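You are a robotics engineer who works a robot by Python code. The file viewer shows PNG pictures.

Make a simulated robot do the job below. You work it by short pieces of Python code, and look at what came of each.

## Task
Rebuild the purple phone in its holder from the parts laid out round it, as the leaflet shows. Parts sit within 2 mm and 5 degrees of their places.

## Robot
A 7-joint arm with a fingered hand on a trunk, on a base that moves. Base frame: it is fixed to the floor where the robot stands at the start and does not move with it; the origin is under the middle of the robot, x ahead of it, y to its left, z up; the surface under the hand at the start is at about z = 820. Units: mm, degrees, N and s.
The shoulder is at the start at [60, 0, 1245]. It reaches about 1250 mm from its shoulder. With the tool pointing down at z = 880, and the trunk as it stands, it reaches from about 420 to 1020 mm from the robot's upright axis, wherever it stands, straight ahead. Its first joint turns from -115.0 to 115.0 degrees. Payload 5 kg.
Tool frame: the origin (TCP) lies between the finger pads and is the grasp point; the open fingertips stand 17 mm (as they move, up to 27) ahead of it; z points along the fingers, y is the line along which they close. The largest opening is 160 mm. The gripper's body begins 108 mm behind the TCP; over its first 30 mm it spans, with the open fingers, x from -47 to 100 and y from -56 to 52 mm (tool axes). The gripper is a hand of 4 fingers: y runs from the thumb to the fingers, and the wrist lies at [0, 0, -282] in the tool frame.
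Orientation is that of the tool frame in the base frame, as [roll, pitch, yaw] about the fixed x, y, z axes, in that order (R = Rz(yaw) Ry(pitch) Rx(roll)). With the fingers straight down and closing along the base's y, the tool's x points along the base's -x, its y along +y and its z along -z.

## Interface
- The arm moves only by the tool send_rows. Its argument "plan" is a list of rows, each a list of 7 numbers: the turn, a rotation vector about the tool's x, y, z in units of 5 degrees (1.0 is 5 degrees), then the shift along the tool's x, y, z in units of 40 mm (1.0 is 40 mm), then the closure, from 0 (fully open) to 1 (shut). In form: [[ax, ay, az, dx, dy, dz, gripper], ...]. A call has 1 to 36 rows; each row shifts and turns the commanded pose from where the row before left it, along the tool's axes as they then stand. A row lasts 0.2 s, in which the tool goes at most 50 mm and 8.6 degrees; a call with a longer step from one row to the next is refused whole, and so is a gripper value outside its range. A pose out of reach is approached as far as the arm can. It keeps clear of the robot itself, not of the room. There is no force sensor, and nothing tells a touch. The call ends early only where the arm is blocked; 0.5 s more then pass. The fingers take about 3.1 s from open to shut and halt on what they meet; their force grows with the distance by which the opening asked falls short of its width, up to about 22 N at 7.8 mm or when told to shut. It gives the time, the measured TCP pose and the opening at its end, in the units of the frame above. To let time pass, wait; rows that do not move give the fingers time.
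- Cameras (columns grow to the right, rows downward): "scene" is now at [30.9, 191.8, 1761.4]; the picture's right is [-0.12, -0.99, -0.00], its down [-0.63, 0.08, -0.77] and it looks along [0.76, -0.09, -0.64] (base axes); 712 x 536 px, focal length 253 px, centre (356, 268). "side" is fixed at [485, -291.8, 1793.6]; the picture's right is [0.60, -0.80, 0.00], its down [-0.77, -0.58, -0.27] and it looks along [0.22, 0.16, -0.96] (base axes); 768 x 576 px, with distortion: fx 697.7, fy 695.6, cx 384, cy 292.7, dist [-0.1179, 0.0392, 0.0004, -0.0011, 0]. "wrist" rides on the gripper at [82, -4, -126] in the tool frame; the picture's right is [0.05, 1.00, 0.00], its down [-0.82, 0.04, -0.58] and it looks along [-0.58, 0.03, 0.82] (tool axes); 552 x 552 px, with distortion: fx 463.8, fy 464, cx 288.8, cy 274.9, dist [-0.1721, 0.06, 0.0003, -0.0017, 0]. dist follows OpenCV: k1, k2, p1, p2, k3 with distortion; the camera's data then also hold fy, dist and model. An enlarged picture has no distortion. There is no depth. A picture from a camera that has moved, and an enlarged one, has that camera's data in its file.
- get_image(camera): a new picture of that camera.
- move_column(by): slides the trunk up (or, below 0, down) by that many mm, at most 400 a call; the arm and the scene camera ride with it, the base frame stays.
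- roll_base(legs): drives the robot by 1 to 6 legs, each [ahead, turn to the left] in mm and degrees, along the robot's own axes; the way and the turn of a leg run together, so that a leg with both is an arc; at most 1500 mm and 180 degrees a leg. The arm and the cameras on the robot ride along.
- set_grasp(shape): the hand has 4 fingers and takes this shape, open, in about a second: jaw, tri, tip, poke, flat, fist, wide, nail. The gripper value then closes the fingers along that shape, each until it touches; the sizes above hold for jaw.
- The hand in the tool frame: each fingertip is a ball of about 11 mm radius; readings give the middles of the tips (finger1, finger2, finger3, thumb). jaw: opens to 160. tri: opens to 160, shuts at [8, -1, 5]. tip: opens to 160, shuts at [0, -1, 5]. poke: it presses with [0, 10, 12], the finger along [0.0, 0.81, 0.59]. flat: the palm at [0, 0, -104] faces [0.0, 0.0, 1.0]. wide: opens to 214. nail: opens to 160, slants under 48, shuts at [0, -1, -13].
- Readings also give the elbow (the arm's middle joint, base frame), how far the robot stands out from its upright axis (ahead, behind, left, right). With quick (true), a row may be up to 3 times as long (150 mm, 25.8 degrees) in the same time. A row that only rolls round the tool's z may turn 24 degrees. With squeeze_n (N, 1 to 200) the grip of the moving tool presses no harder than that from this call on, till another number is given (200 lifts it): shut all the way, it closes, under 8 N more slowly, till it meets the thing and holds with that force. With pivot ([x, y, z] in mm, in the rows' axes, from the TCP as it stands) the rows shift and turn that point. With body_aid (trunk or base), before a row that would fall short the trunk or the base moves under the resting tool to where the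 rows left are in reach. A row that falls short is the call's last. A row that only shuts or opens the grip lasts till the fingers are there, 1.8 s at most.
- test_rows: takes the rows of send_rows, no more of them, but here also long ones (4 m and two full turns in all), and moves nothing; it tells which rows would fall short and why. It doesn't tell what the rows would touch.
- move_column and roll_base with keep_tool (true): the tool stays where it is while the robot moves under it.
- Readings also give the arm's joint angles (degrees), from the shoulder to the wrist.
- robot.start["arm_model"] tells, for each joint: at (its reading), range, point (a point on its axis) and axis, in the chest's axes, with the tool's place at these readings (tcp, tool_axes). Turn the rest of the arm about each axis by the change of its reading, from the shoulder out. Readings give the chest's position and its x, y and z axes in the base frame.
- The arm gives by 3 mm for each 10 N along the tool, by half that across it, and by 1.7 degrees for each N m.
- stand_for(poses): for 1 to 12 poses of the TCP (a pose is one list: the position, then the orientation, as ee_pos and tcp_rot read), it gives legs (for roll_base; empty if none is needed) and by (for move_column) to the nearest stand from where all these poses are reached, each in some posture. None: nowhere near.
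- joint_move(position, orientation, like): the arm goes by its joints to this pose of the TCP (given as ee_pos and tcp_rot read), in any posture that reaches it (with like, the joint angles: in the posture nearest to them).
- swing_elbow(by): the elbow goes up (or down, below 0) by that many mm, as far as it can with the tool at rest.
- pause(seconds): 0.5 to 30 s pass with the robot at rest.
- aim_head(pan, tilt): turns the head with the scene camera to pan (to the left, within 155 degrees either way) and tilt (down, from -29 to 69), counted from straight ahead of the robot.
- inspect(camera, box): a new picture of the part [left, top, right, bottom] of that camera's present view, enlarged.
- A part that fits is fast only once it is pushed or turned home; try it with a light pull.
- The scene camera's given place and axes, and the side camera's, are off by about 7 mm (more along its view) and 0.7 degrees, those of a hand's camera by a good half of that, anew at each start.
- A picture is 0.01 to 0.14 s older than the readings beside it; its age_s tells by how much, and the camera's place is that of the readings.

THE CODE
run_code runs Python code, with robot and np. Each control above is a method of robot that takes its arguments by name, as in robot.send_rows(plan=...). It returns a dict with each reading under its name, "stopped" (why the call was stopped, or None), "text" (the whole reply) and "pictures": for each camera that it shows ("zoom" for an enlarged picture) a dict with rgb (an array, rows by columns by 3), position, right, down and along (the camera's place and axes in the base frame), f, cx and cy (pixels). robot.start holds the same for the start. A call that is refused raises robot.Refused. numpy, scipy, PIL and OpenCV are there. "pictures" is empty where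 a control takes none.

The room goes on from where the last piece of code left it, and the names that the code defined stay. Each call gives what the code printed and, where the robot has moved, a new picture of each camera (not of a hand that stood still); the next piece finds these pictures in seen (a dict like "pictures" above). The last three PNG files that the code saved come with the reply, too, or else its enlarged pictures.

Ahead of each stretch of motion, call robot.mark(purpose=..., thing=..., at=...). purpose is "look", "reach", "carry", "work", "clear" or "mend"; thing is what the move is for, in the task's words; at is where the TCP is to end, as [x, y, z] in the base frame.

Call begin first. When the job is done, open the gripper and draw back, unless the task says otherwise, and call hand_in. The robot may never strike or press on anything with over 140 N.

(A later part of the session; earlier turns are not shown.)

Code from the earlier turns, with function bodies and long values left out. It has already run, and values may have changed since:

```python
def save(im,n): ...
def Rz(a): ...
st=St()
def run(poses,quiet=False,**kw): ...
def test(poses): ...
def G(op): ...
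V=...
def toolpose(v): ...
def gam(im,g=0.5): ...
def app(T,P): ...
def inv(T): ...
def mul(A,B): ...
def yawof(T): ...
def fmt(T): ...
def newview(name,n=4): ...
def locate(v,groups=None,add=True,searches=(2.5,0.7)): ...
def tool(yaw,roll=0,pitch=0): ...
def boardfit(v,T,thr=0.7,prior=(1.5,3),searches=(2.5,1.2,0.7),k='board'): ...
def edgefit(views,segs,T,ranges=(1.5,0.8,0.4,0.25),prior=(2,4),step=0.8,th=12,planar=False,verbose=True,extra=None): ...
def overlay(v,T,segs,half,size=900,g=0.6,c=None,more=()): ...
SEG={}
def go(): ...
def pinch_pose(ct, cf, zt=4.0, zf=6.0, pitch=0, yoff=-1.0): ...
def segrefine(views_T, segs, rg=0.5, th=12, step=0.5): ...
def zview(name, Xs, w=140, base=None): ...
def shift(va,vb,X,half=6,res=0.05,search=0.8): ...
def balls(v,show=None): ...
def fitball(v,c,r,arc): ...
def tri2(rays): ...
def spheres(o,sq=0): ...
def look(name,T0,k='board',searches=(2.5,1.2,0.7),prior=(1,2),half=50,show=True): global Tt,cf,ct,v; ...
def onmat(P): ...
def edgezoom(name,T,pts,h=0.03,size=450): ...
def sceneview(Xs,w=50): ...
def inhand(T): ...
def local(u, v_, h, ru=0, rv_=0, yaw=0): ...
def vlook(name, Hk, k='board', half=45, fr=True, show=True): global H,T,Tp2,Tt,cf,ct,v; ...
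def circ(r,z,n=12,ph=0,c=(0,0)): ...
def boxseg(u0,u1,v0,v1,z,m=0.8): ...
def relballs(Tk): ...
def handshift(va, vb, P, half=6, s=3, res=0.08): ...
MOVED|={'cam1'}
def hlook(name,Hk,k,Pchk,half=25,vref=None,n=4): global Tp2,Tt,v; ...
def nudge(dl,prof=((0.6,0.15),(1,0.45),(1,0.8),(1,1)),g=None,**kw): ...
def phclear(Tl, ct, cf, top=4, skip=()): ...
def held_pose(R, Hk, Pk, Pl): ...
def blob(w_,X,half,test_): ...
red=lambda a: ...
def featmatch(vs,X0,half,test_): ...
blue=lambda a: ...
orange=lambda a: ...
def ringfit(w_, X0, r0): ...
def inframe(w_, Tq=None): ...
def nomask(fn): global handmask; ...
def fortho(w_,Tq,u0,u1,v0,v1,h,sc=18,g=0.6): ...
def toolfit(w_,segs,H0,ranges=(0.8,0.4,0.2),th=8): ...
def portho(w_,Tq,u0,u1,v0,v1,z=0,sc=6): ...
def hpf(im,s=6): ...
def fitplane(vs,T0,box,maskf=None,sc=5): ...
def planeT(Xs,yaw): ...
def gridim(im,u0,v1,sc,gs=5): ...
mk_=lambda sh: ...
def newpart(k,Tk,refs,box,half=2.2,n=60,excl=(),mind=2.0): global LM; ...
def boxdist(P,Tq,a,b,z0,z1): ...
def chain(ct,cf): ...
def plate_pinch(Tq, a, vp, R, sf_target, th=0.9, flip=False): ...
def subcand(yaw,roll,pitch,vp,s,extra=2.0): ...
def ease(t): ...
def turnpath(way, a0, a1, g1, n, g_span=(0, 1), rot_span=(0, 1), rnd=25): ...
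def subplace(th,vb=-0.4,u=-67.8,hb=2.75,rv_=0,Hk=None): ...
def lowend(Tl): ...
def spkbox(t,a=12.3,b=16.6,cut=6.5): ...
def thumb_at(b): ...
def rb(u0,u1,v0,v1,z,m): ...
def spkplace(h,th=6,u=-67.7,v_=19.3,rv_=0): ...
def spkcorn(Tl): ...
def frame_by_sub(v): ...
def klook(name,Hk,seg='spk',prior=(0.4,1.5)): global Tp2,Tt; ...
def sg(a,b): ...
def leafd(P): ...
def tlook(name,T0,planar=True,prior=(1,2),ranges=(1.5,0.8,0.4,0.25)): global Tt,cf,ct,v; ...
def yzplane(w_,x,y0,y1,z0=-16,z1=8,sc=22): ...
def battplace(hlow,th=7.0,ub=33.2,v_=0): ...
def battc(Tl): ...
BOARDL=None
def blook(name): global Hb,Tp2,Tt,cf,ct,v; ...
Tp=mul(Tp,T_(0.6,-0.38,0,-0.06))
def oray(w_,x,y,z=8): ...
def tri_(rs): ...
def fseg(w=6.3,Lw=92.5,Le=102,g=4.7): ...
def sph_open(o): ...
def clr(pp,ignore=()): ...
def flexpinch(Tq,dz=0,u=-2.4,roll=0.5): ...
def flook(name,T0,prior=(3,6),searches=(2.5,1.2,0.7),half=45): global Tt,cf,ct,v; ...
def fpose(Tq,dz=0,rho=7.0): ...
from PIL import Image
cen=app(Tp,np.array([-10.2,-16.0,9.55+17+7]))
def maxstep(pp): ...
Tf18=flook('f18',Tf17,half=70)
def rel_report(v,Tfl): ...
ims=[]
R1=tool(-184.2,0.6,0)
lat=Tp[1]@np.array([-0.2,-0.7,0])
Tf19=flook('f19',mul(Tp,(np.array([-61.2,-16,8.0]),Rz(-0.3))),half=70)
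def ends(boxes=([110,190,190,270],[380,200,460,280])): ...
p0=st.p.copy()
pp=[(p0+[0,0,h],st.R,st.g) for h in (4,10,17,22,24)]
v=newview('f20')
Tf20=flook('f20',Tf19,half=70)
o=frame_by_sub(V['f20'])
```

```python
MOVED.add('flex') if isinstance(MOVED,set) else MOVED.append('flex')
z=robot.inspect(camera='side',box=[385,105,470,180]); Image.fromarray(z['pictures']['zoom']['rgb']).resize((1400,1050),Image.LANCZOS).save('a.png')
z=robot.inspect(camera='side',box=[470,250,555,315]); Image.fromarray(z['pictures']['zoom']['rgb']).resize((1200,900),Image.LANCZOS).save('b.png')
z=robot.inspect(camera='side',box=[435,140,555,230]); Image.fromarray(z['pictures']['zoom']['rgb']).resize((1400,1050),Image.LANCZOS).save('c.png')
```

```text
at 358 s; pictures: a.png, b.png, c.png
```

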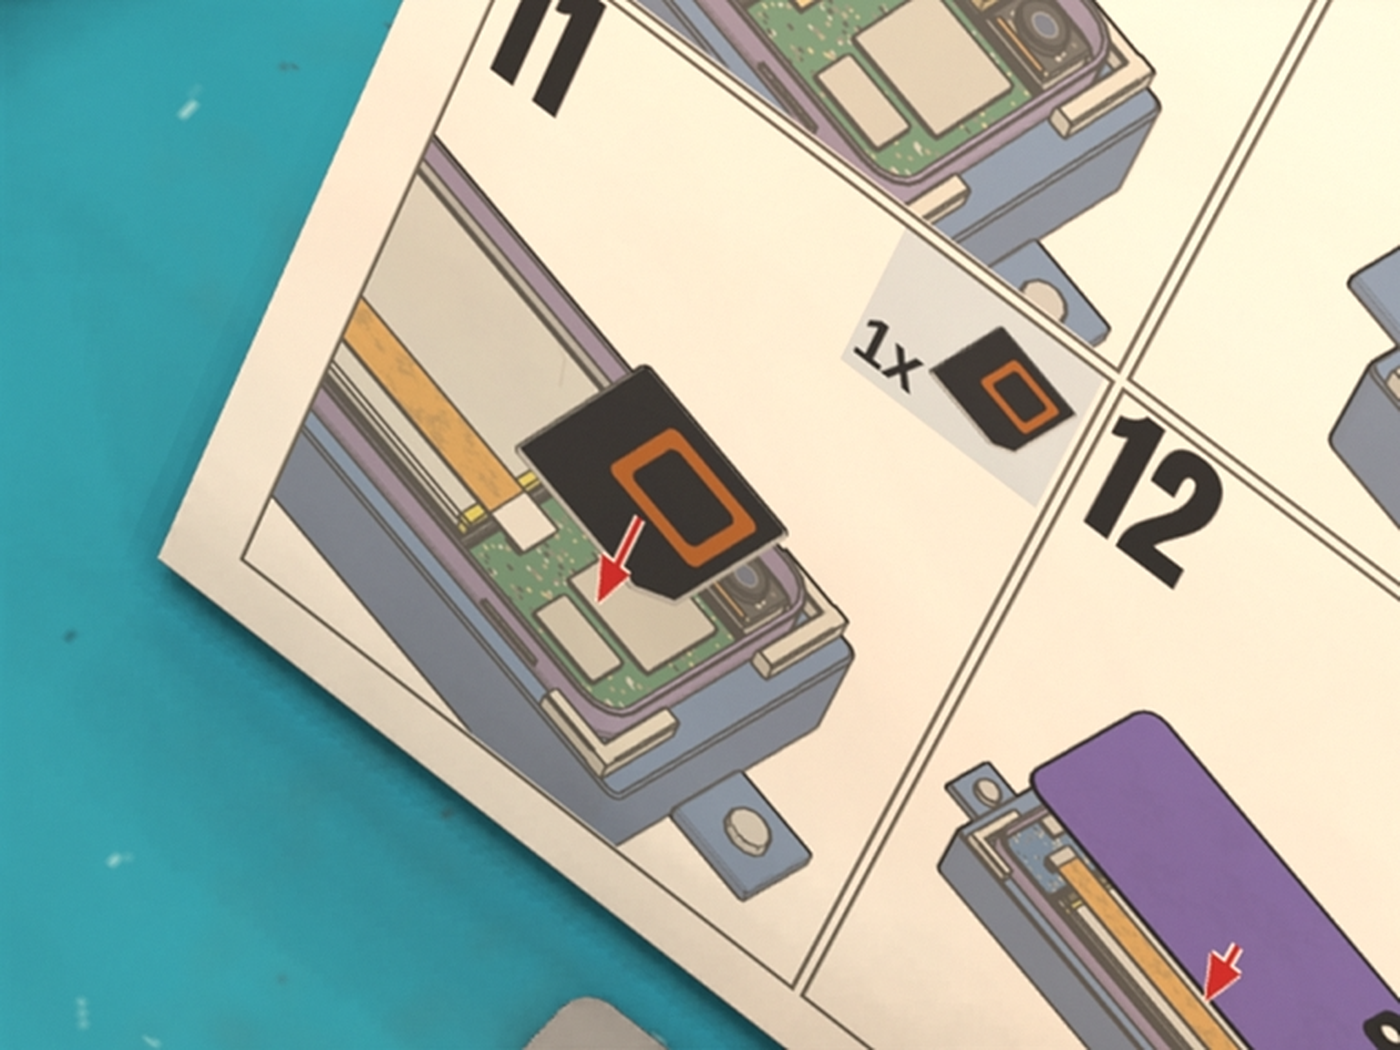

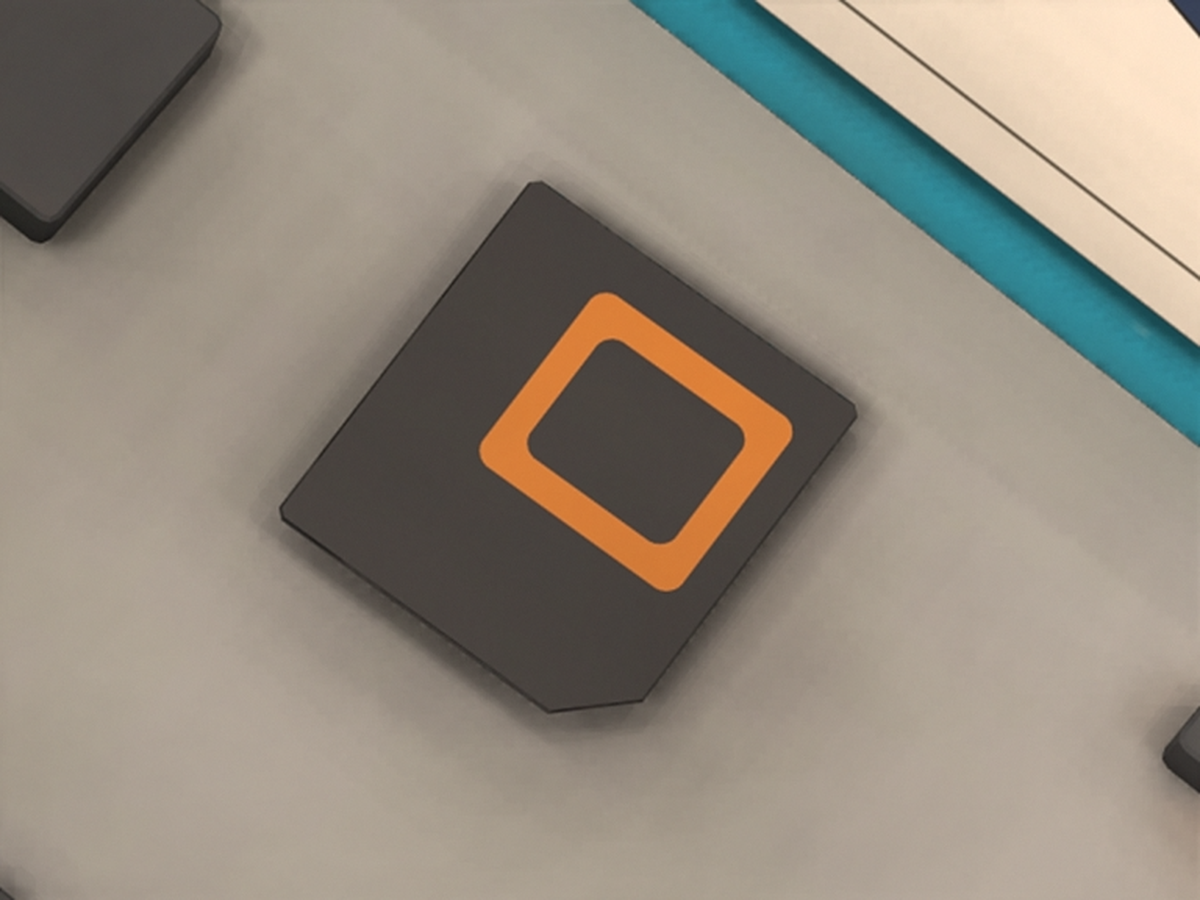

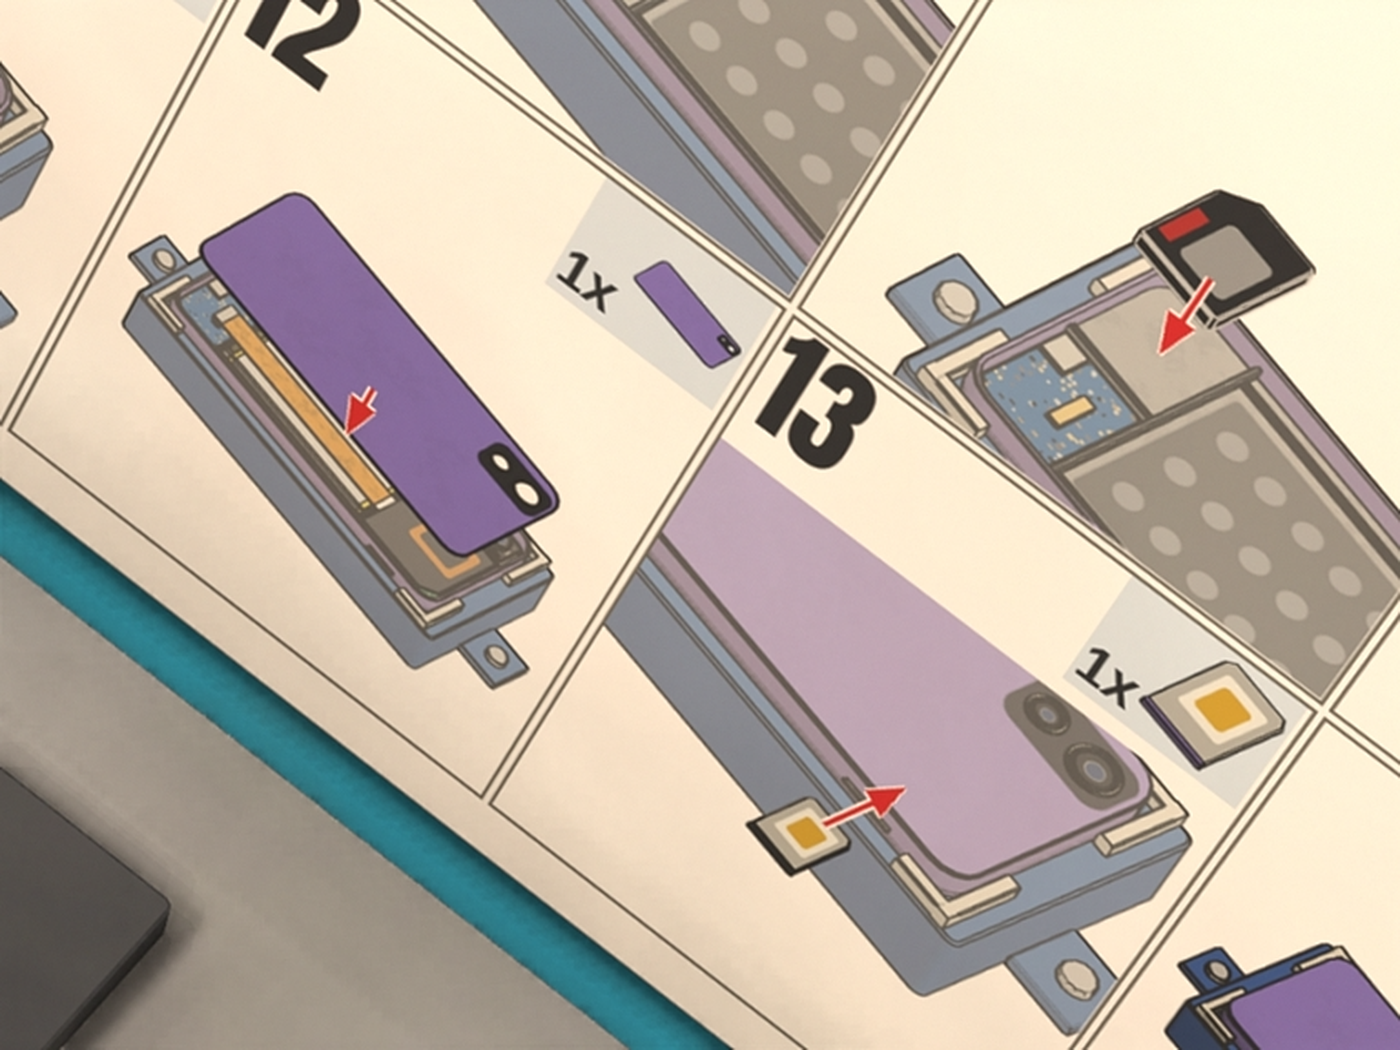

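```python
Tsh0=(np.array([816.7,-266,831.2]),Rz(-90.7))
cands=[]
for k,v in V.items():
    try:
        im=portho(v,Tsh0,-28,28,-30,30,z=0,sc=2)
    except Exception as e: continue
    im=np.array(im); cov=(im.sum(2)>0).mean()
    org=((im[...,0].astype(int)-im[...,2]>70)&(im[...,0]>120)).mean()
    if cov>0.8 and org>0.03: cands.append((k,round(np.linalg.norm(v.C-Tsh0[0])),round(cov,2),round(org,3),(v.C-Tsh0[0]).round(0)))
for c in cands: print(c)
```

```text
('side', 1012, np.float64(1.0), np.float64(0.096), array([-331.,  -20.,  956.]))
('sc0', 1308, np.float64(1.0), np.float64(0.095), array([-792.,  463.,  932.]))
('w0', 660, np.float64(1.0), np.float64(0.06), array([-438., -293.,  397.]))
('w1', 401, np.float64(1.0), np.float64(0.09), array([-288.,   43.,  275.]))
('b1', 169, np.float64(0.99), np.float64(0.047), array([ 84.,  62., 132.]))
('b2', 157, np.float64(0.94), np.float64(0.049), array([ 84.,  62., 117.]))
('b3', 167, np.float64(1.0), np.float64(0.086), array([ 83.,  60., 132.]))
('b4', 167, np.float64(1.0), np.float64(0.087), array([ 83.,  60., 133.]))
('b5', 164, np.float64(0.95), np.float64(0.087), array([ 84.,  64., 125.]))
('b6', 169, np.float64(0.91), np.float64(0.088), array([ 85.,  77., 124.]))
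('b7', 184, np.float64(0.99), np.float64(0.088), array([ 87.,  90., 135.]))
('b8', 184, np.float64(0.99), np.float64(0.088), array([ 87.,  90., 135.]))
('b11', 174, np.float64(1.0), np.float64(0.07), array([ 93.,  56., 136.]))
('b12', 174, np.float64(1.0), np.float64(0.072), array([ 93.,  56., 136.]))
('b13', 171, np.float64(1.0), np.float64(0.05), array([ 86.,  16., 146.]))
('b14', 162, np.float64(1.0), np.float64(0.033), array([ 76.,  28., 141.]))
('b20', 144, np.float64(1.0), np.float64(0.087), array([ 14., -48., 136.]))
('b21', 141, np.float64(1.0), np.float64(0.086), array([ 10., -43., 134.]))
('b22', 141, np.float64(1.0), np.float64(0.087), array([ 10., -39., 136.]))
('b23', 145, np.float64(1.0), np.float64(0.086), array([ 15., -49., 136.]))
('b24', 145, np.float64(1.0), np.float64(0.087), array([ 17., -45., 137.]))
('b25', 156, np.float64(0.95), np.float64(0.087), array([ 84.,  42., 124.]))
('b26', 150, np.float64(0.88), np.float64(0.08), array([ 84.,  42., 117.]))
('b27', 150, np.float64(0.88), np.float64(0.075), array([ 84.,  42., 117.]))
('b28', 152, np.float64(0.92), np.float64(0.087), array([ 83.,  42., 120.]))
('b30', 141, np.float64(0.91), np.float64(0.087), array([ 24., -21., 137.]))
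('b31', 136, np.float64(0.92), np.float64(0.073), array([ 35., -10., 131.]))
('b32', 136, np.float64(0.92), np.float64(0.069), array([ 35., -10., 131.]))
('b33', 183, np.float64(1.0), np.float64(0.088), array([ 76.,  64., 153.]))
('b34', 156, np.float64(0.92), np.float64(0.05), array([ 77.,  64., 119.]))
('b35', 155, np.float64(0.92), np.float64(0.031), array([ 77.,  65., 118.]))
('b36', 154, np.float64(0.92), np.float64(0.049), array([ 77.,  65., 117.]))
('b37', 153, np.float64(0.91), np.float64(0.044), array([ 77.,  64., 116.]))
('b38', 158, np.float64(0.95), np.float64(0.065), array([ 78.,  63., 123.]))
('b39', 157, np.float64(0.89), np.float64(0.036), array([ 59.,  71., 127.]))
('b42', 165, np.float64(0.95), np.float64(0.052), array([ 60.,  72., 135.]))
('b43', 158, np.float64(0.9), np.float64(0.035), array([ 60.,  72., 128.]))
('b44', 159, np.float64(0.92), np.float64(0.039), array([ 60.,  72., 129.]))
('b45', 168, np.float64(0.96), np.float64(0.048), array([ 60.,  72., 139.]))
('d1', 138, np.float64(0.96), np.float64(0.061), array([ 34., -19., 132.]))
('d2', 121, np.float64(0.96), np.float64(0.083), array([ 33., -19., 115.]))
('d3', 121, np.float64(0.96), np.float64(0.086), array([ 33., -19., 115.]))
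('d4', 140, np.float64(0.96), np.float64(0.075), array([ 33., -19., 134.]))
('s1', 203, np.float64(1.0), np.float64(0.086), array([-142.,   12.,  145.]))
('s2', 192, np.float64(1.0), np.float64(0.085), array([-141.,   12.,  130.]))
('s3', 192, np.float64(1.0), np.float64(0.087), array([-141.,   12.,  130.]))
('s4', 200, np.float64(1.0), np.float64(0.089), array([-140.,   12.,  142.]))
('k1', 214, np.float64(1.0), np.float64(0.086), array([-167.,    7.,  134.]))
('k2', 209, np.float64(1.0), np.float64(0.088), array([-167.,   -9.,  124.]))
('k3', 210, np.float64(1.0), np.float64(0.089), array([-170.,  -15.,  123.]))
('k4', 210, np.float64(1.0), np.float64(0.089), array([-165.,  -33.,  127.]))
('k5', 209, np.float64(1.0), np.float64(0.09), array([-168.,  -32.,  120.]))
('k6', 209, np.float64(1.0), np.float64(0.09), array([-167.,  -32.,  121.]))
('k7', 214, np.float64(1.0), np.float64(0.09), array([-168.,  -31.,  129.]))
('f1', 197, np.float64(1.0), np.float64(0.085), array([  25., -129.,  146.]))
('f2', 190, np.float64(1.0), np.float64(0.057), array([   7., -134.,  134.]))
('f3', 184, np.float64(1.0), np.float64(0.033), array([  54., -130.,  119.]))
('f4', 179, np.float64(1.0), np.float64(0.049), array([  57., -129.,  111.]))
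('f5', 179, np.float64(1.0), np.float64(0.05), array([  57., -129.,  111.]))
('f6', 172, np.float64(1.0), np.float64(0.043), array([  45., -115.,  120.]))
('f7', 171, np.float64(1.0), np.float64(0.052), array([  45., -118.,  115.]))
('f8', 170, np.float64(1.0), np.float64(0.046), array([  44., -117.,  116.]))
('f9', 170, np.float64(1.0), np.float64(0.046), array([  44., -117.,  116.]))
('f10', 170, np.float64(1.0), np.float64(0.051), array([  45., -117.,  114.]))
('f11', 170, np.float64(1.0), np.float64(0.05), array([  45., -117.,  115.]))
('f12', 170, np.float64(1.0), np.float64(0.048), array([  45., -117.,  115.]))
at 358 s; pictures: none, as the robot has not moved
```

```python
ims=[]
for nm in ('b22','b4','s3','f1'):
    im=portho(V[nm],Tsh0,-28,28,-30,30,z=0,sc=14)
    ims.append(gridim(gam(im,0.6),-28,30,14,5))
Image.fromarray(np.vstack([np.hstack(ims[:2]),np.hstack(ims[2:])])).save('a.png')
print(SEG['flex'])
```

```text
[(array([-0.2, -5.3,  0. ]), array([-0.2,  5.3,  0. ])), (array([ 1.  , -6.55,  0.  ]), array([94.  , -6.55,  0.  ])), (array([1. , 6.4, 0. ]), array([94. ,  6.4,  0. ])), (array([94.9, -5.3,  0. ]), array([94.9,  5.3,  0. ])), (array([104.8,  -5.3,   0. ]), array([104.8,   5.3,   0. ])), (array([95.5,  6.4,  0. ]), array([104. ,   6.4,   0. ])), (array([95.5 , -6.55,  0.  ]), array([104.  ,  -6.55,   0.  ]))]
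at 358 s; pictures: a.png
```

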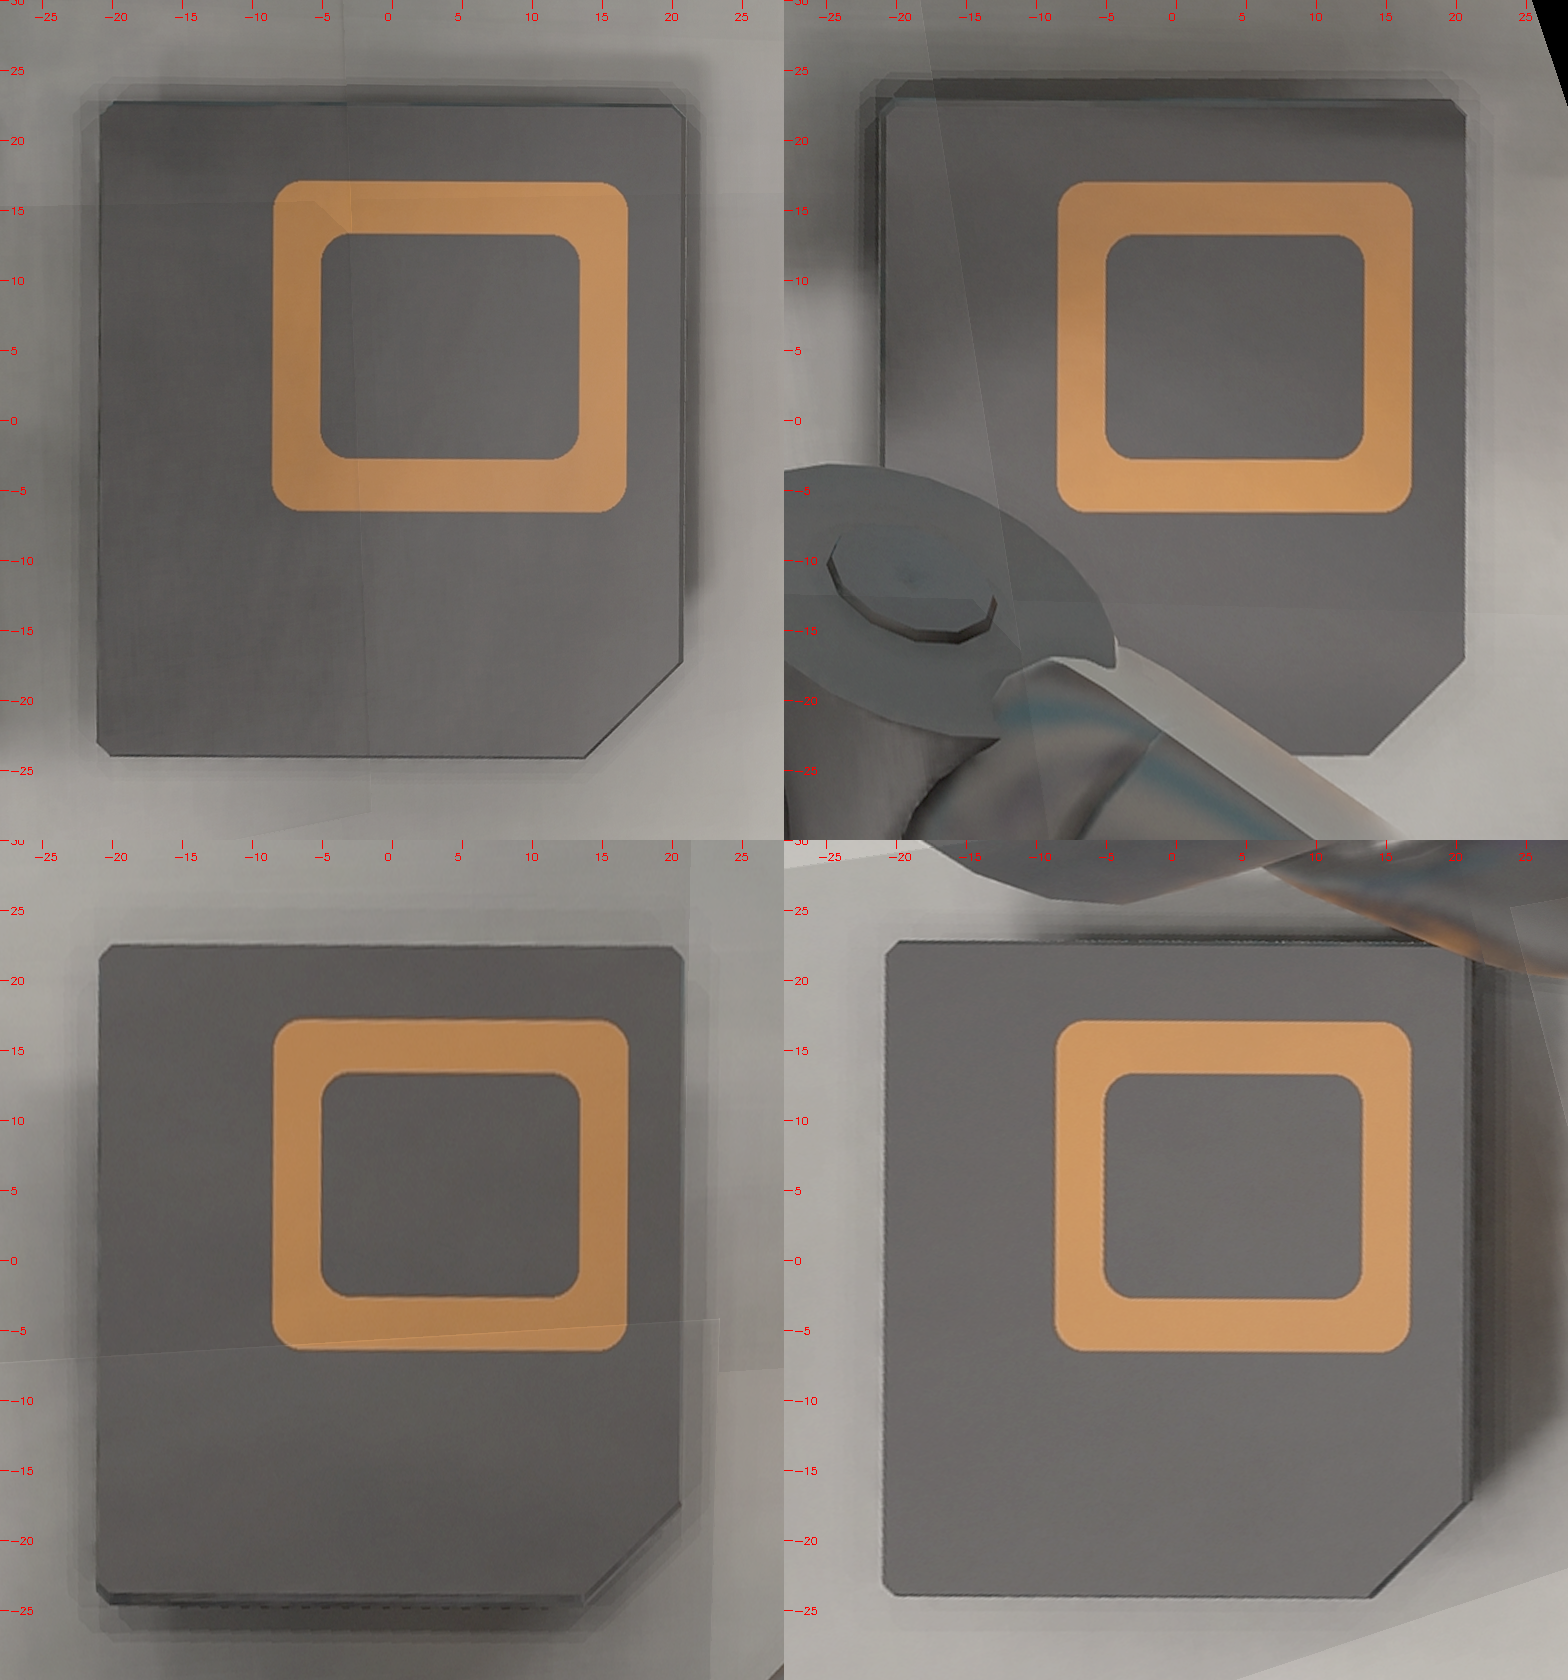

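```python
print(BOARDL); print(SEG.get('board'))
z=robot.inspect(camera='side',box=[440,160,504,208]); im=z['pictures']['zoom']['rgb']; print(im.shape)
def pixgrid(im,step=100):
    from PIL import ImageDraw
    I=Image.fromarray(im).copy(); d=ImageDraw.Draw(I)
    for x in range(0,I.width,step): d.line([(x,0),(x,10)],fill=(255,0,0)); d.text((x+2,10),str(x),fill=(255,0,0))
    for y in range(0,I.height,step): d.line([(0,y),(10,y)],fill=(255,0,0)); d.text((12,y),str(y),fill=(255,0,0))
    return I
L12=np.array(Image.fromarray(im).resize((1600,1200),Image.LANCZOS)); pixgrid(L12).save('a.png')
z=robot.inspect(camera='side',box=[392,118,456,166]); im=z['pictures']['zoom']['rgb']
L11=np.array(Image.fromarray(im).resize((1600,1200),Image.LANCZOS)); pixgrid(L11).save('b.png')
```

```text
None
[(array([-20.05, -24.3 ,  -0.15]), array([ 13.3 , -24.3 ,  -0.15])), (array([ 15.51584056, -23.37737544,  -0.15      ]), array([ 20.43415944, -18.42262456,  -0.15      ])), (array([ 21.35, -16.2 ,  -0.15]), array([21.35, 22.8 , -0.15])), (array([20.05, 24.1 , -0.15]), array([-20.05,  24.1 ,  -0.15])), (array([-21.35,  22.8 ,  -0.15]), array([-21.35, -23.  ,  -0.15])), (array([-4.72, -4.8 ,  0.9 ]), array([16.78, -4.8 ,  0.9 ])), (array([17.78, -3.8 ,  0.9 ]), array([17.78, 19.85,  0.9 ])), (array([16.78, 20.85,  0.9 ]), array([-4.72, 20.85,  0.9 ])), (array([-5.72, 19.85,  0.9 ]), array([-5.72, -3.8 ,  0.9 ])), (array([ -2.67, -19.8 ,   0.9 ]), array([ 12.88, -19.8 ,   0.9 ])), (array([ 13.88, -18.8 ,   0.9 ]), array([13.88, -9.12,  0.9 ])), (array([12.88, -8.12,  0.9 ]), array([-2.67, -8.12,  0.9 ])), (array([-3.67, -9.12,  0.9 ]), array([ -3.67, -18.8 ,   0.9 ]))]
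(576, 768, 3)
at 358 s; pictures: a.png, b.png
```

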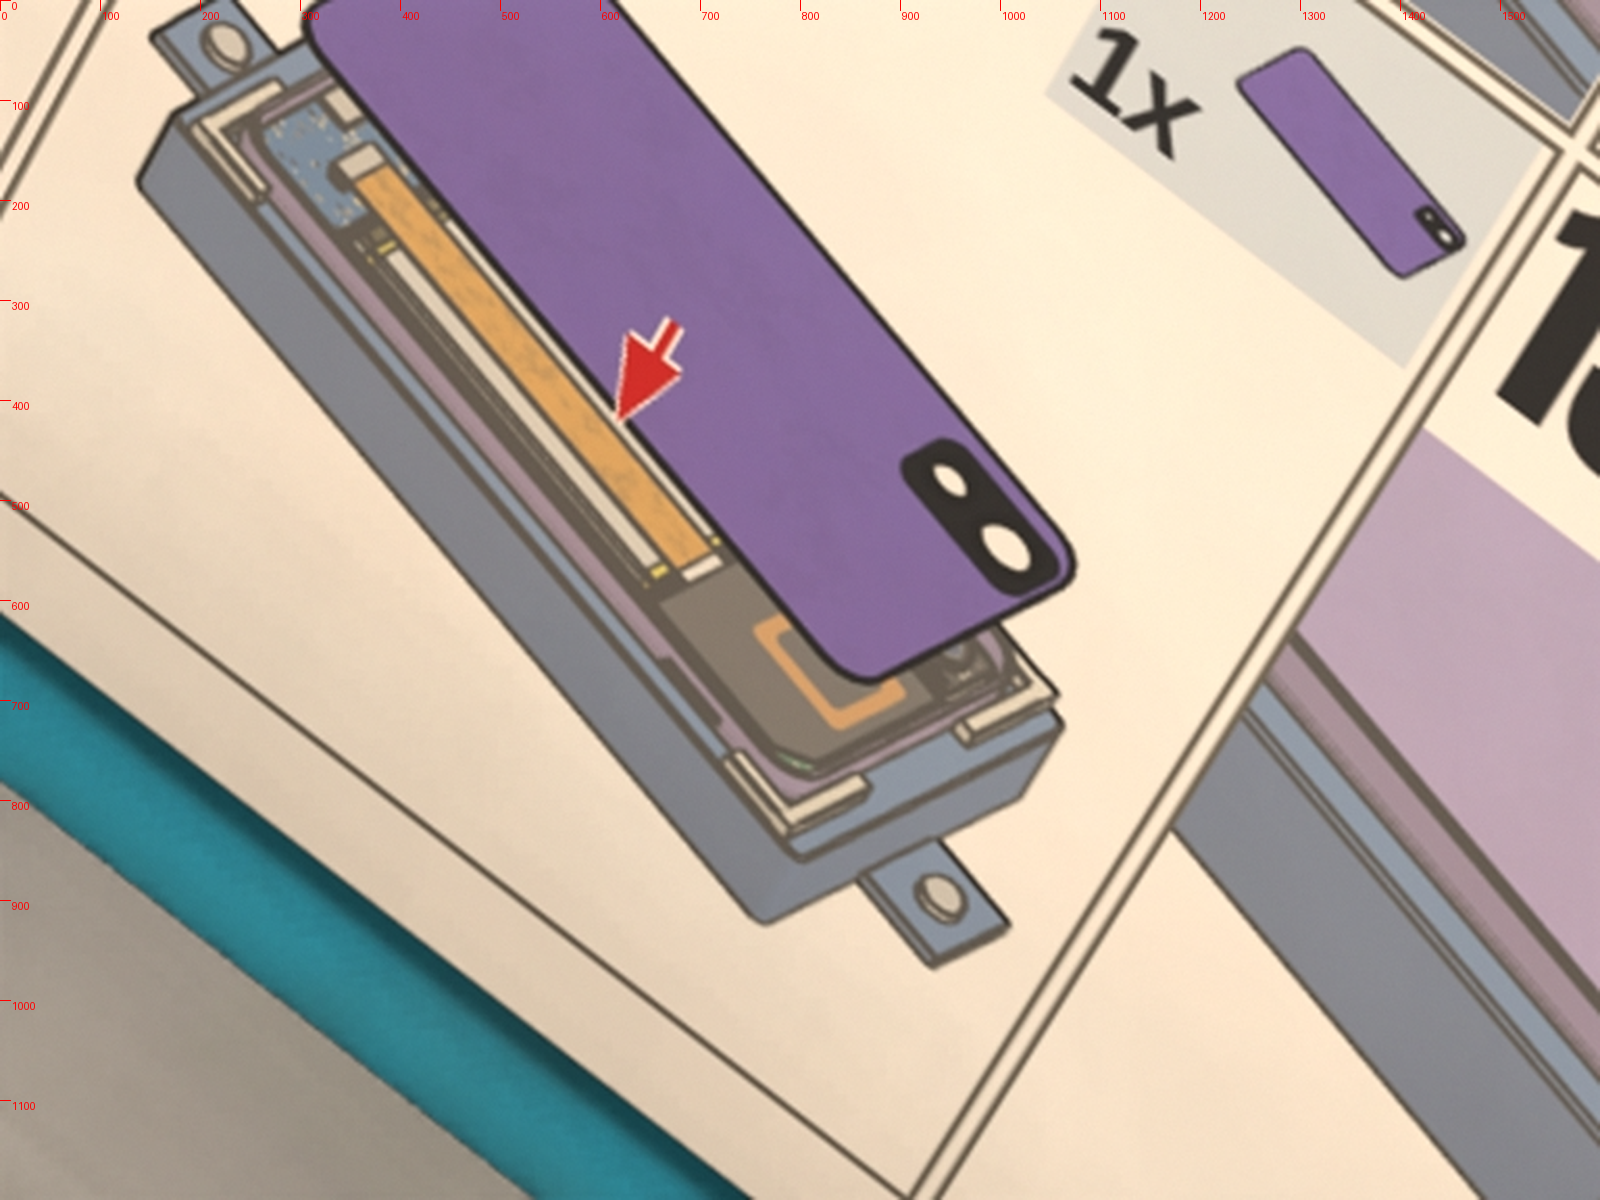

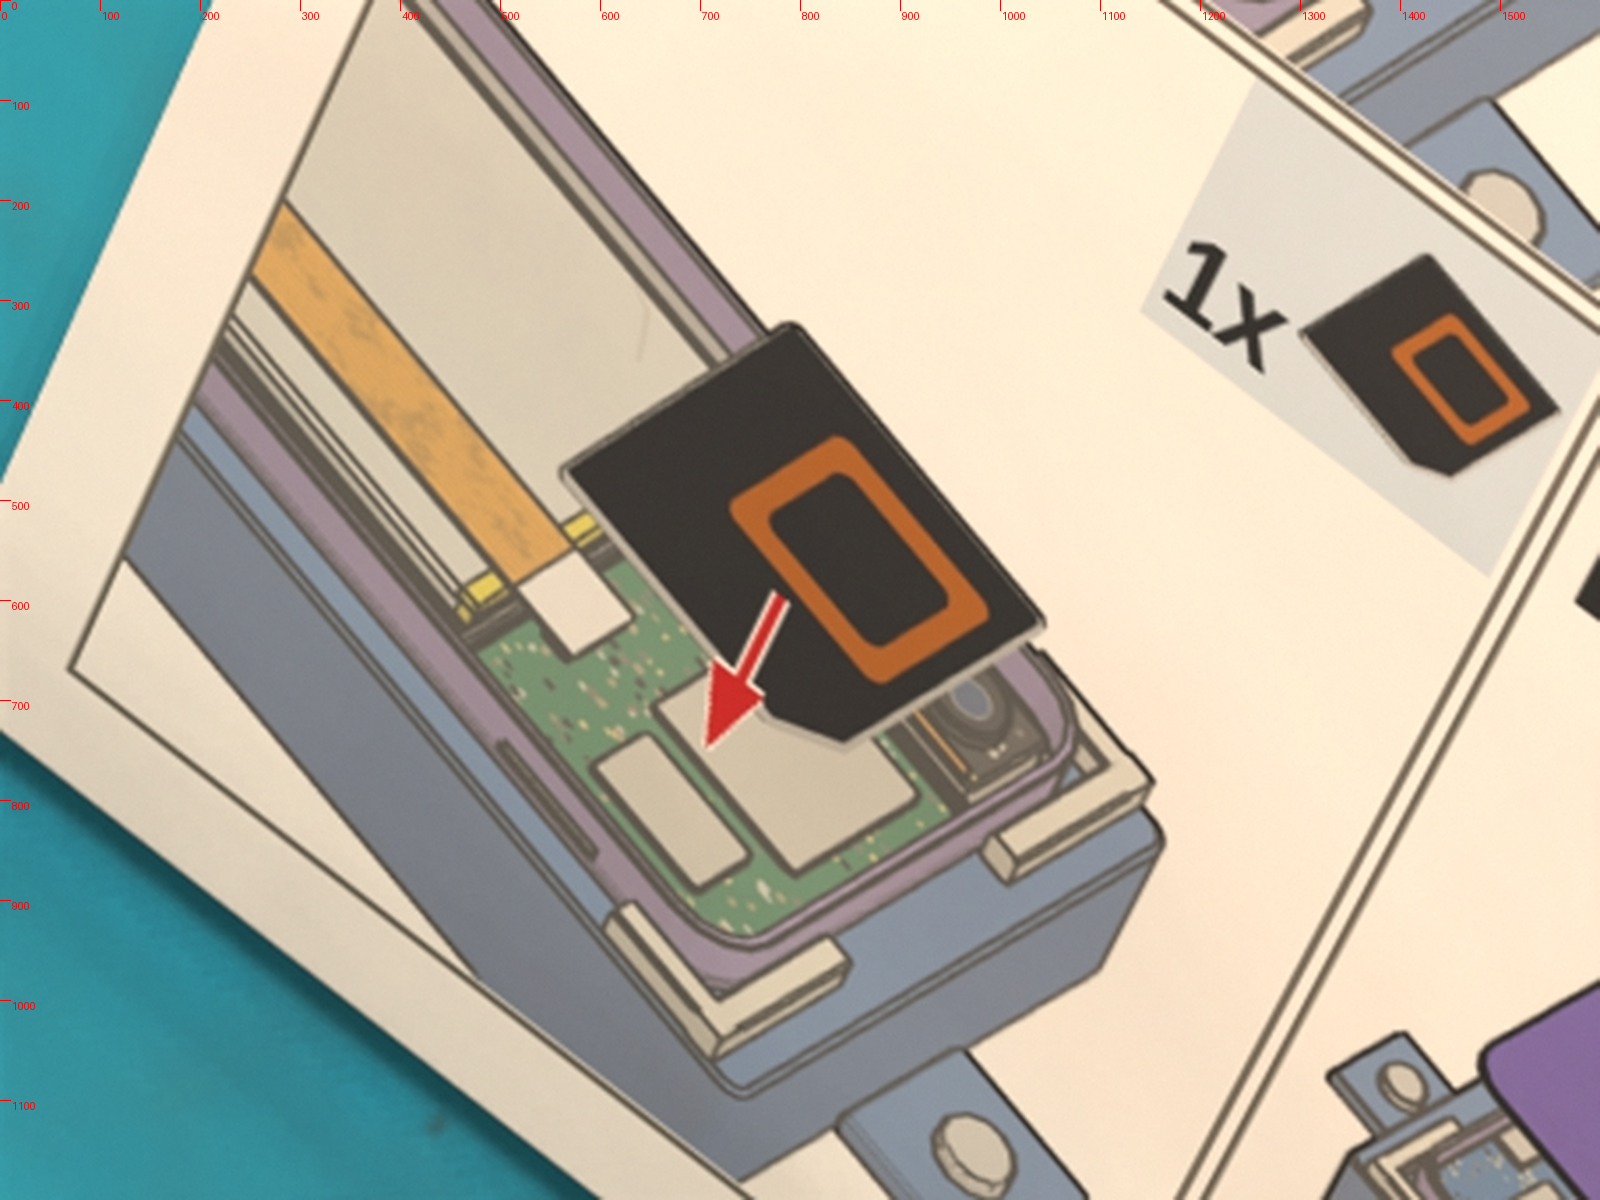

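```python
Tsh=(app(Tsh0,np.array([-0.12,-0.6,0])),Rz(-90.85))
def rect(u0,u1,v0,v1,z,m):
    P=lambda a,b:np.array([a,b,z],float)
    return [(P(u0+m,v0),P(u1-m,v0)),(P(u1,v0+m),P(u1,v1-m)),(P(u1-m,v1),P(u0+m,v1)),(P(u0,v1-m),P(u0,v0+m))]
RING=rect(-8.33,16.97,-5.9,17.65,0,2.3)+rect(-4.93,13.52,-2.15,13.9,0,2.3)
P=lambda a,b,z=-0.15:np.array([a,b,z],float)
OUTL=[(P(-19.5,-23.3),P(13.3,-23.3)),(P(20.87,-16),P(20.87,22)),(P(19.5,23.3),P(-19.5,23.3)),(P(-20.87,22),P(-20.87,-22))]
SEG['shield']=RING+OUTL
o=edgefit([V[k] for k in ('b22','b4','s3','f1','k4','d3')],RING,Tsh)
print(type(o),o)
for k in ('b22','s3','k4','d3','f1'):
    o=edgefit([V[k]],RING,Tsh,verbose=False); T=o if len(o[0])==3 and np.ndim(o[0])==1 else o[0]
    print(k,fmt(mul(inv(Tsh),T)))
print(balls(V['f17']))
```

```text
edgefit n [158, 158, 158, 158, 158, 158] inl [158, 158, 158, 158, 158, 158] sd [0.01 0.01 0.01 0.06 0.05 0.04]
<class 'tuple'> (array([ 816.10431432, -265.81051334,  831.29975014]), array([[-0.01682881,  0.99985817,  0.00065057],
       [-0.9998581 , -0.01682831, -0.00076747],
       [-0.00075641, -0.0006634 ,  0.99999949]]))
b22 [-0.05 -0.    0.12] rpy [-0.01  0.04 -0.16]
s3 [-0.07 -0.05  0.13] rpy [-0.02 -0.06 -0.15]
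k4 [-0.05 -0.1   0.18] rpy [-0.09  0.06 -0.07]
d3 [-0.05  0.03  0.18] rpy [-0.04 -0.   -0.15]
f1 [0.05 0.03 0.22] rpy [ 0.01 -0.01 -0.14]
  thumb [  0.   -18.37 -13.43] read [  0.6 -18.3 -14.1] finger [  0.    15.78 -11.44] read [ -0.7  15.2 -12.2]
(array([  0.        , -18.37357389, -13.42803594]), array([  0.        ,  15.7774221 , -11.43919731]))
at 358 s; pictures: none, as the robot has not moved
```

```python
Tsh=(np.array([816.10,-265.81,831.3]),Rz(-90.96))
def plook(name,T0,k,segs,half=40,ranges=(2.5,1.5,0.8,0.4,0.25),prior=(3,5),new=True,bl=True):
    if new:
        v=newview(name); locate(v)
    v=V[name]; Tt=toolpose(v)
    if not isinstance(T0,tuple): T0=T0(Tt)
    T=edgefit([v],segs,T0,ranges=ranges,prior=prior)
    Tl=mul(inv(T),Tt)
    print(k,fmt(T),'tool in part',fmt(Tl)); print('  in phone',fmt(mul(inv(Tp),T)))
    if bl:
        try:
            bt,bf=balls(v); print('  balls in part: thumb',app(Tl,bt).round(2),'finger',app(Tl,bf).round(2))
        except Exception as e: print('balls',e)
    im=overlay(v,T,SEG[k],half)
    if im is not None: save(im,'a.png') if False else Image.fromarray(np.asarray(im)).save('a.png')
    return T
def spose(Tq,dz=0,roll=0.5,pitch=7.0,df=8.9,yc=-1.0):
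    R=Tq[1]@Rz(90)@tool(0,roll,pitch)
    # finger ball centre at height df above the top; pinch centre over the part's middle
    bf=np.array([0,27.0,-11.5]); ce=np.array([0,yc,-2.0])
    Rl=Tq[1].T@R
    p=np.array([0,0.3,0])-Rl@ce
    p[2]=df-(Rl@bf)[2]+dz
    return app(Tq,p),R
Tg=spose(Tsh); print(fmt(Tg),fmt(mul(inv(Tsh),Tg)))
Tw=spose(Tsh,dz=7)
pc=Tw[0]+np.array([0.3,-0.3,-1.1])
p0=st.p.copy()
way=[p0+[12,-4,18],np.array([725,-222,912.]),pc+[-12,5,42],pc]
pp=turnpath(way,(-184.2,0.6,0),(-0.96,0.5,7.0),G(41),18,g_span=(0.15,0.7),rot_span=(0.03,0.85))
print(maxstep(pp)); t=test(pp)
for q in pp: print(q[0].round(0),round(yawof(q[1])),end=' | ')
print(); print(clr(pp,ignore=('shield',)))
```

```text
[ 816.17 -264.79  828.55] rpy [179.5  -7.  179.1] [-1.02  0.06 -2.75] rpy [179.5   -7.   -89.94]
(np.float64(20.817795082915378), np.float64(14.123267198943598))
every row is in reach
fingertips at the last pose, as now bent (base frame): [[790.0, -141.0, 855.0], [816.0, -215.0, 829.0], [850.0, -141.0, 848.0], [815.0, -317.0, 831.0]]
Traceback (most recent call last):
  File "code301", line 32, in <module>
    for q in pp: print(q[0].round(0),round(yawof(q[1])),end=' | ')
                                           ~~~~~^^^^^^
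  File "code18", line 8, in yawof
    def yawof(T): return np.degrees(np.arctan2(T[1][1,0],T[1][0,0]))
                                               ~~~~^^^^^
IndexError: too many indices for array: array is 1-dimensional, but 2 were indexed
at 358 s; pictures: scene, wrist, side
```

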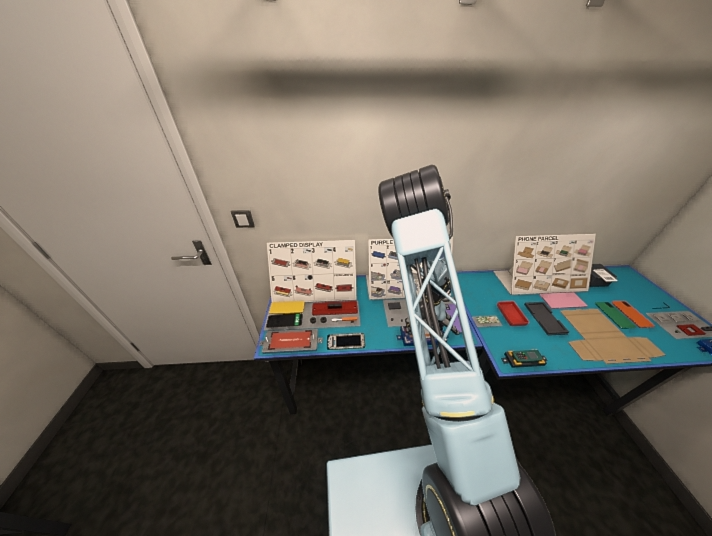

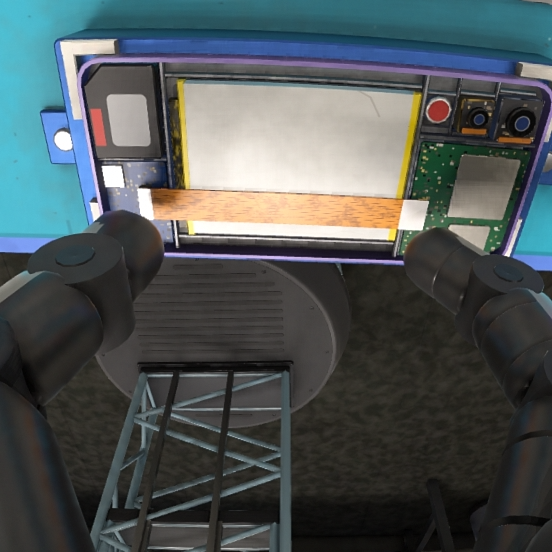

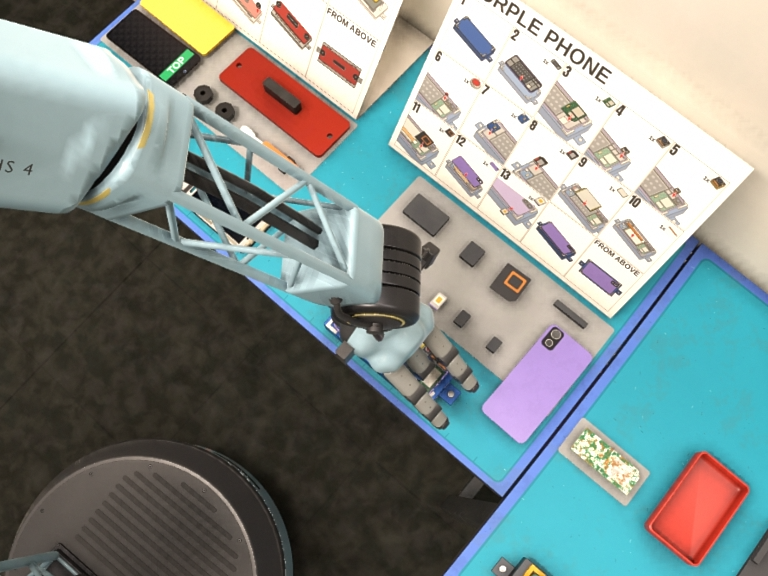

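```python
for q in pp:
    T=(q[0],q[1])
    sp=[app(T,np.array([sx,124,-14.])) for sx in (-30,30)]+[app(T,np.array([sx,100,-60.])) for sx in (-30,30)]
    print(q[0].round(0),round(yawof(T)),round(160*(1-q[2])),'leaf',round(min(float(np.ravel(leafd(s))[0]) for s in sp)-12,1),'z',round(min(s[2] for s in sp)-11))
print(clr(pp,ignore=('shield',)))
```

```text
[ 629. -176.  890.] -3 79 leaf 213.2 z 895
[ 632. -177.  896.] 4 79 leaf 199.0 z 900
[ 639. -179.  903.] 18 78 leaf 174.0 z 906
[ 650. -185.  907.] 32 74 leaf 146.4 z 910
[ 664. -191.  908.] 46 70 leaf 120.3 z 911
[ 680. -199.  909.] 60 66 leaf 98.1 z 912
[ 697. -208.  910.] 74 62 leaf 81.1 z 913
[ 715. -217.  911.] 89 59 leaf 64.9 z 913
[ 734. -226.  907.] 103 55 leaf 44.7 z 909
[ 751. -235.  900.] 117 51 leaf 29.9 z 902
[ 768. -243.  893.] 131 47 leaf 21.7 z 894
[ 784. -250.  885.] 145 43 leaf 20.2 z 886
[ 798. -257.  876.] 159 41 leaf 24.5 z 877
[ 807. -261.  864.] 172 41 leaf 33.4 z 865
[ 811. -263.  852.] 179 41 leaf 35.2 z 853
[ 814. -264.  843.] 179 41 leaf 28.6 z 843
[ 816. -265.  837.] 179 41 leaf 24.0 z 837
[ 816. -265.  834.] 179 41 leaf 22.4 z 835
[(np.float64(2.1), 'tk', 'flex', 17), (np.float64(6.4), 'sp', 'stBatt', 17), (np.float64(7.1), 't', 'flex', 17), (np.float64(12.0), 'fk', 'stB', 17), (np.float64(13.2), 'f', 'mat', 17), (np.float64(13.5), 't', 'mat', 17)]
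at 358 s; pictures: none, as the robot has not moved
```

```python
robot.mark(purpose='reach',thing='shield plate',at=[float(x) for x in Tg[0]])
r=run(pp,quick=True)
Ts1=plook('h1',Tsh,'shield',RING)
```

```text
t 361.5 stop None pos [ 814.7 -266.4  835.1] d [-1.77 -1.31  0.65] drot [ 0.3   0.1  -0.24] open 39.3 
 tips [[29.4, 124.9, -15.1], [-0.5, 30.8, -10.5], [-29.9, 121.5, -12.0], [-0.2, -33.3, -13.4]] J [23.4, 66.8, 8.3, 67.8, -11.5, 53.2, -101.0]
  n=13 good=11 med=0.035 sd [0.04 0.02 0.07 0.09 0.06 0.03]
  h1 tool [ 815.81 -265.32  834.81] | -meas [ 1.11  1.08 -0.29] [-0.02  0.05  0.07] | -cmd [-0.67 -0.23  0.35] [ 0.28  0.14 -0.17]
  edgefit n [158] inl [158] sd [0.08 0.02 0.16 0.36 0.17 0.14]
shield [ 816.12 -265.81  831.33] rpy [ -0.11   0.14 -90.98] tool in part [-0.49 -0.33  3.47] rpy [179.36  -7.04 -90.07]
  in phone [ 67.5  177.92 -14.85] rpy [-0.11  0.14  2.93]
  thumb [  0.   -33.85 -13.49] read [ -0.2 -33.3 -13.4] finger [  0.    31.16 -11.03] read [ -0.5  30.8 -10.5]
  balls in part: thumb [33.51  1.24 16.49] finger [-31.53   1.11  14.77]
at 362 s; pictures: scene, wrist, side, a.png
```

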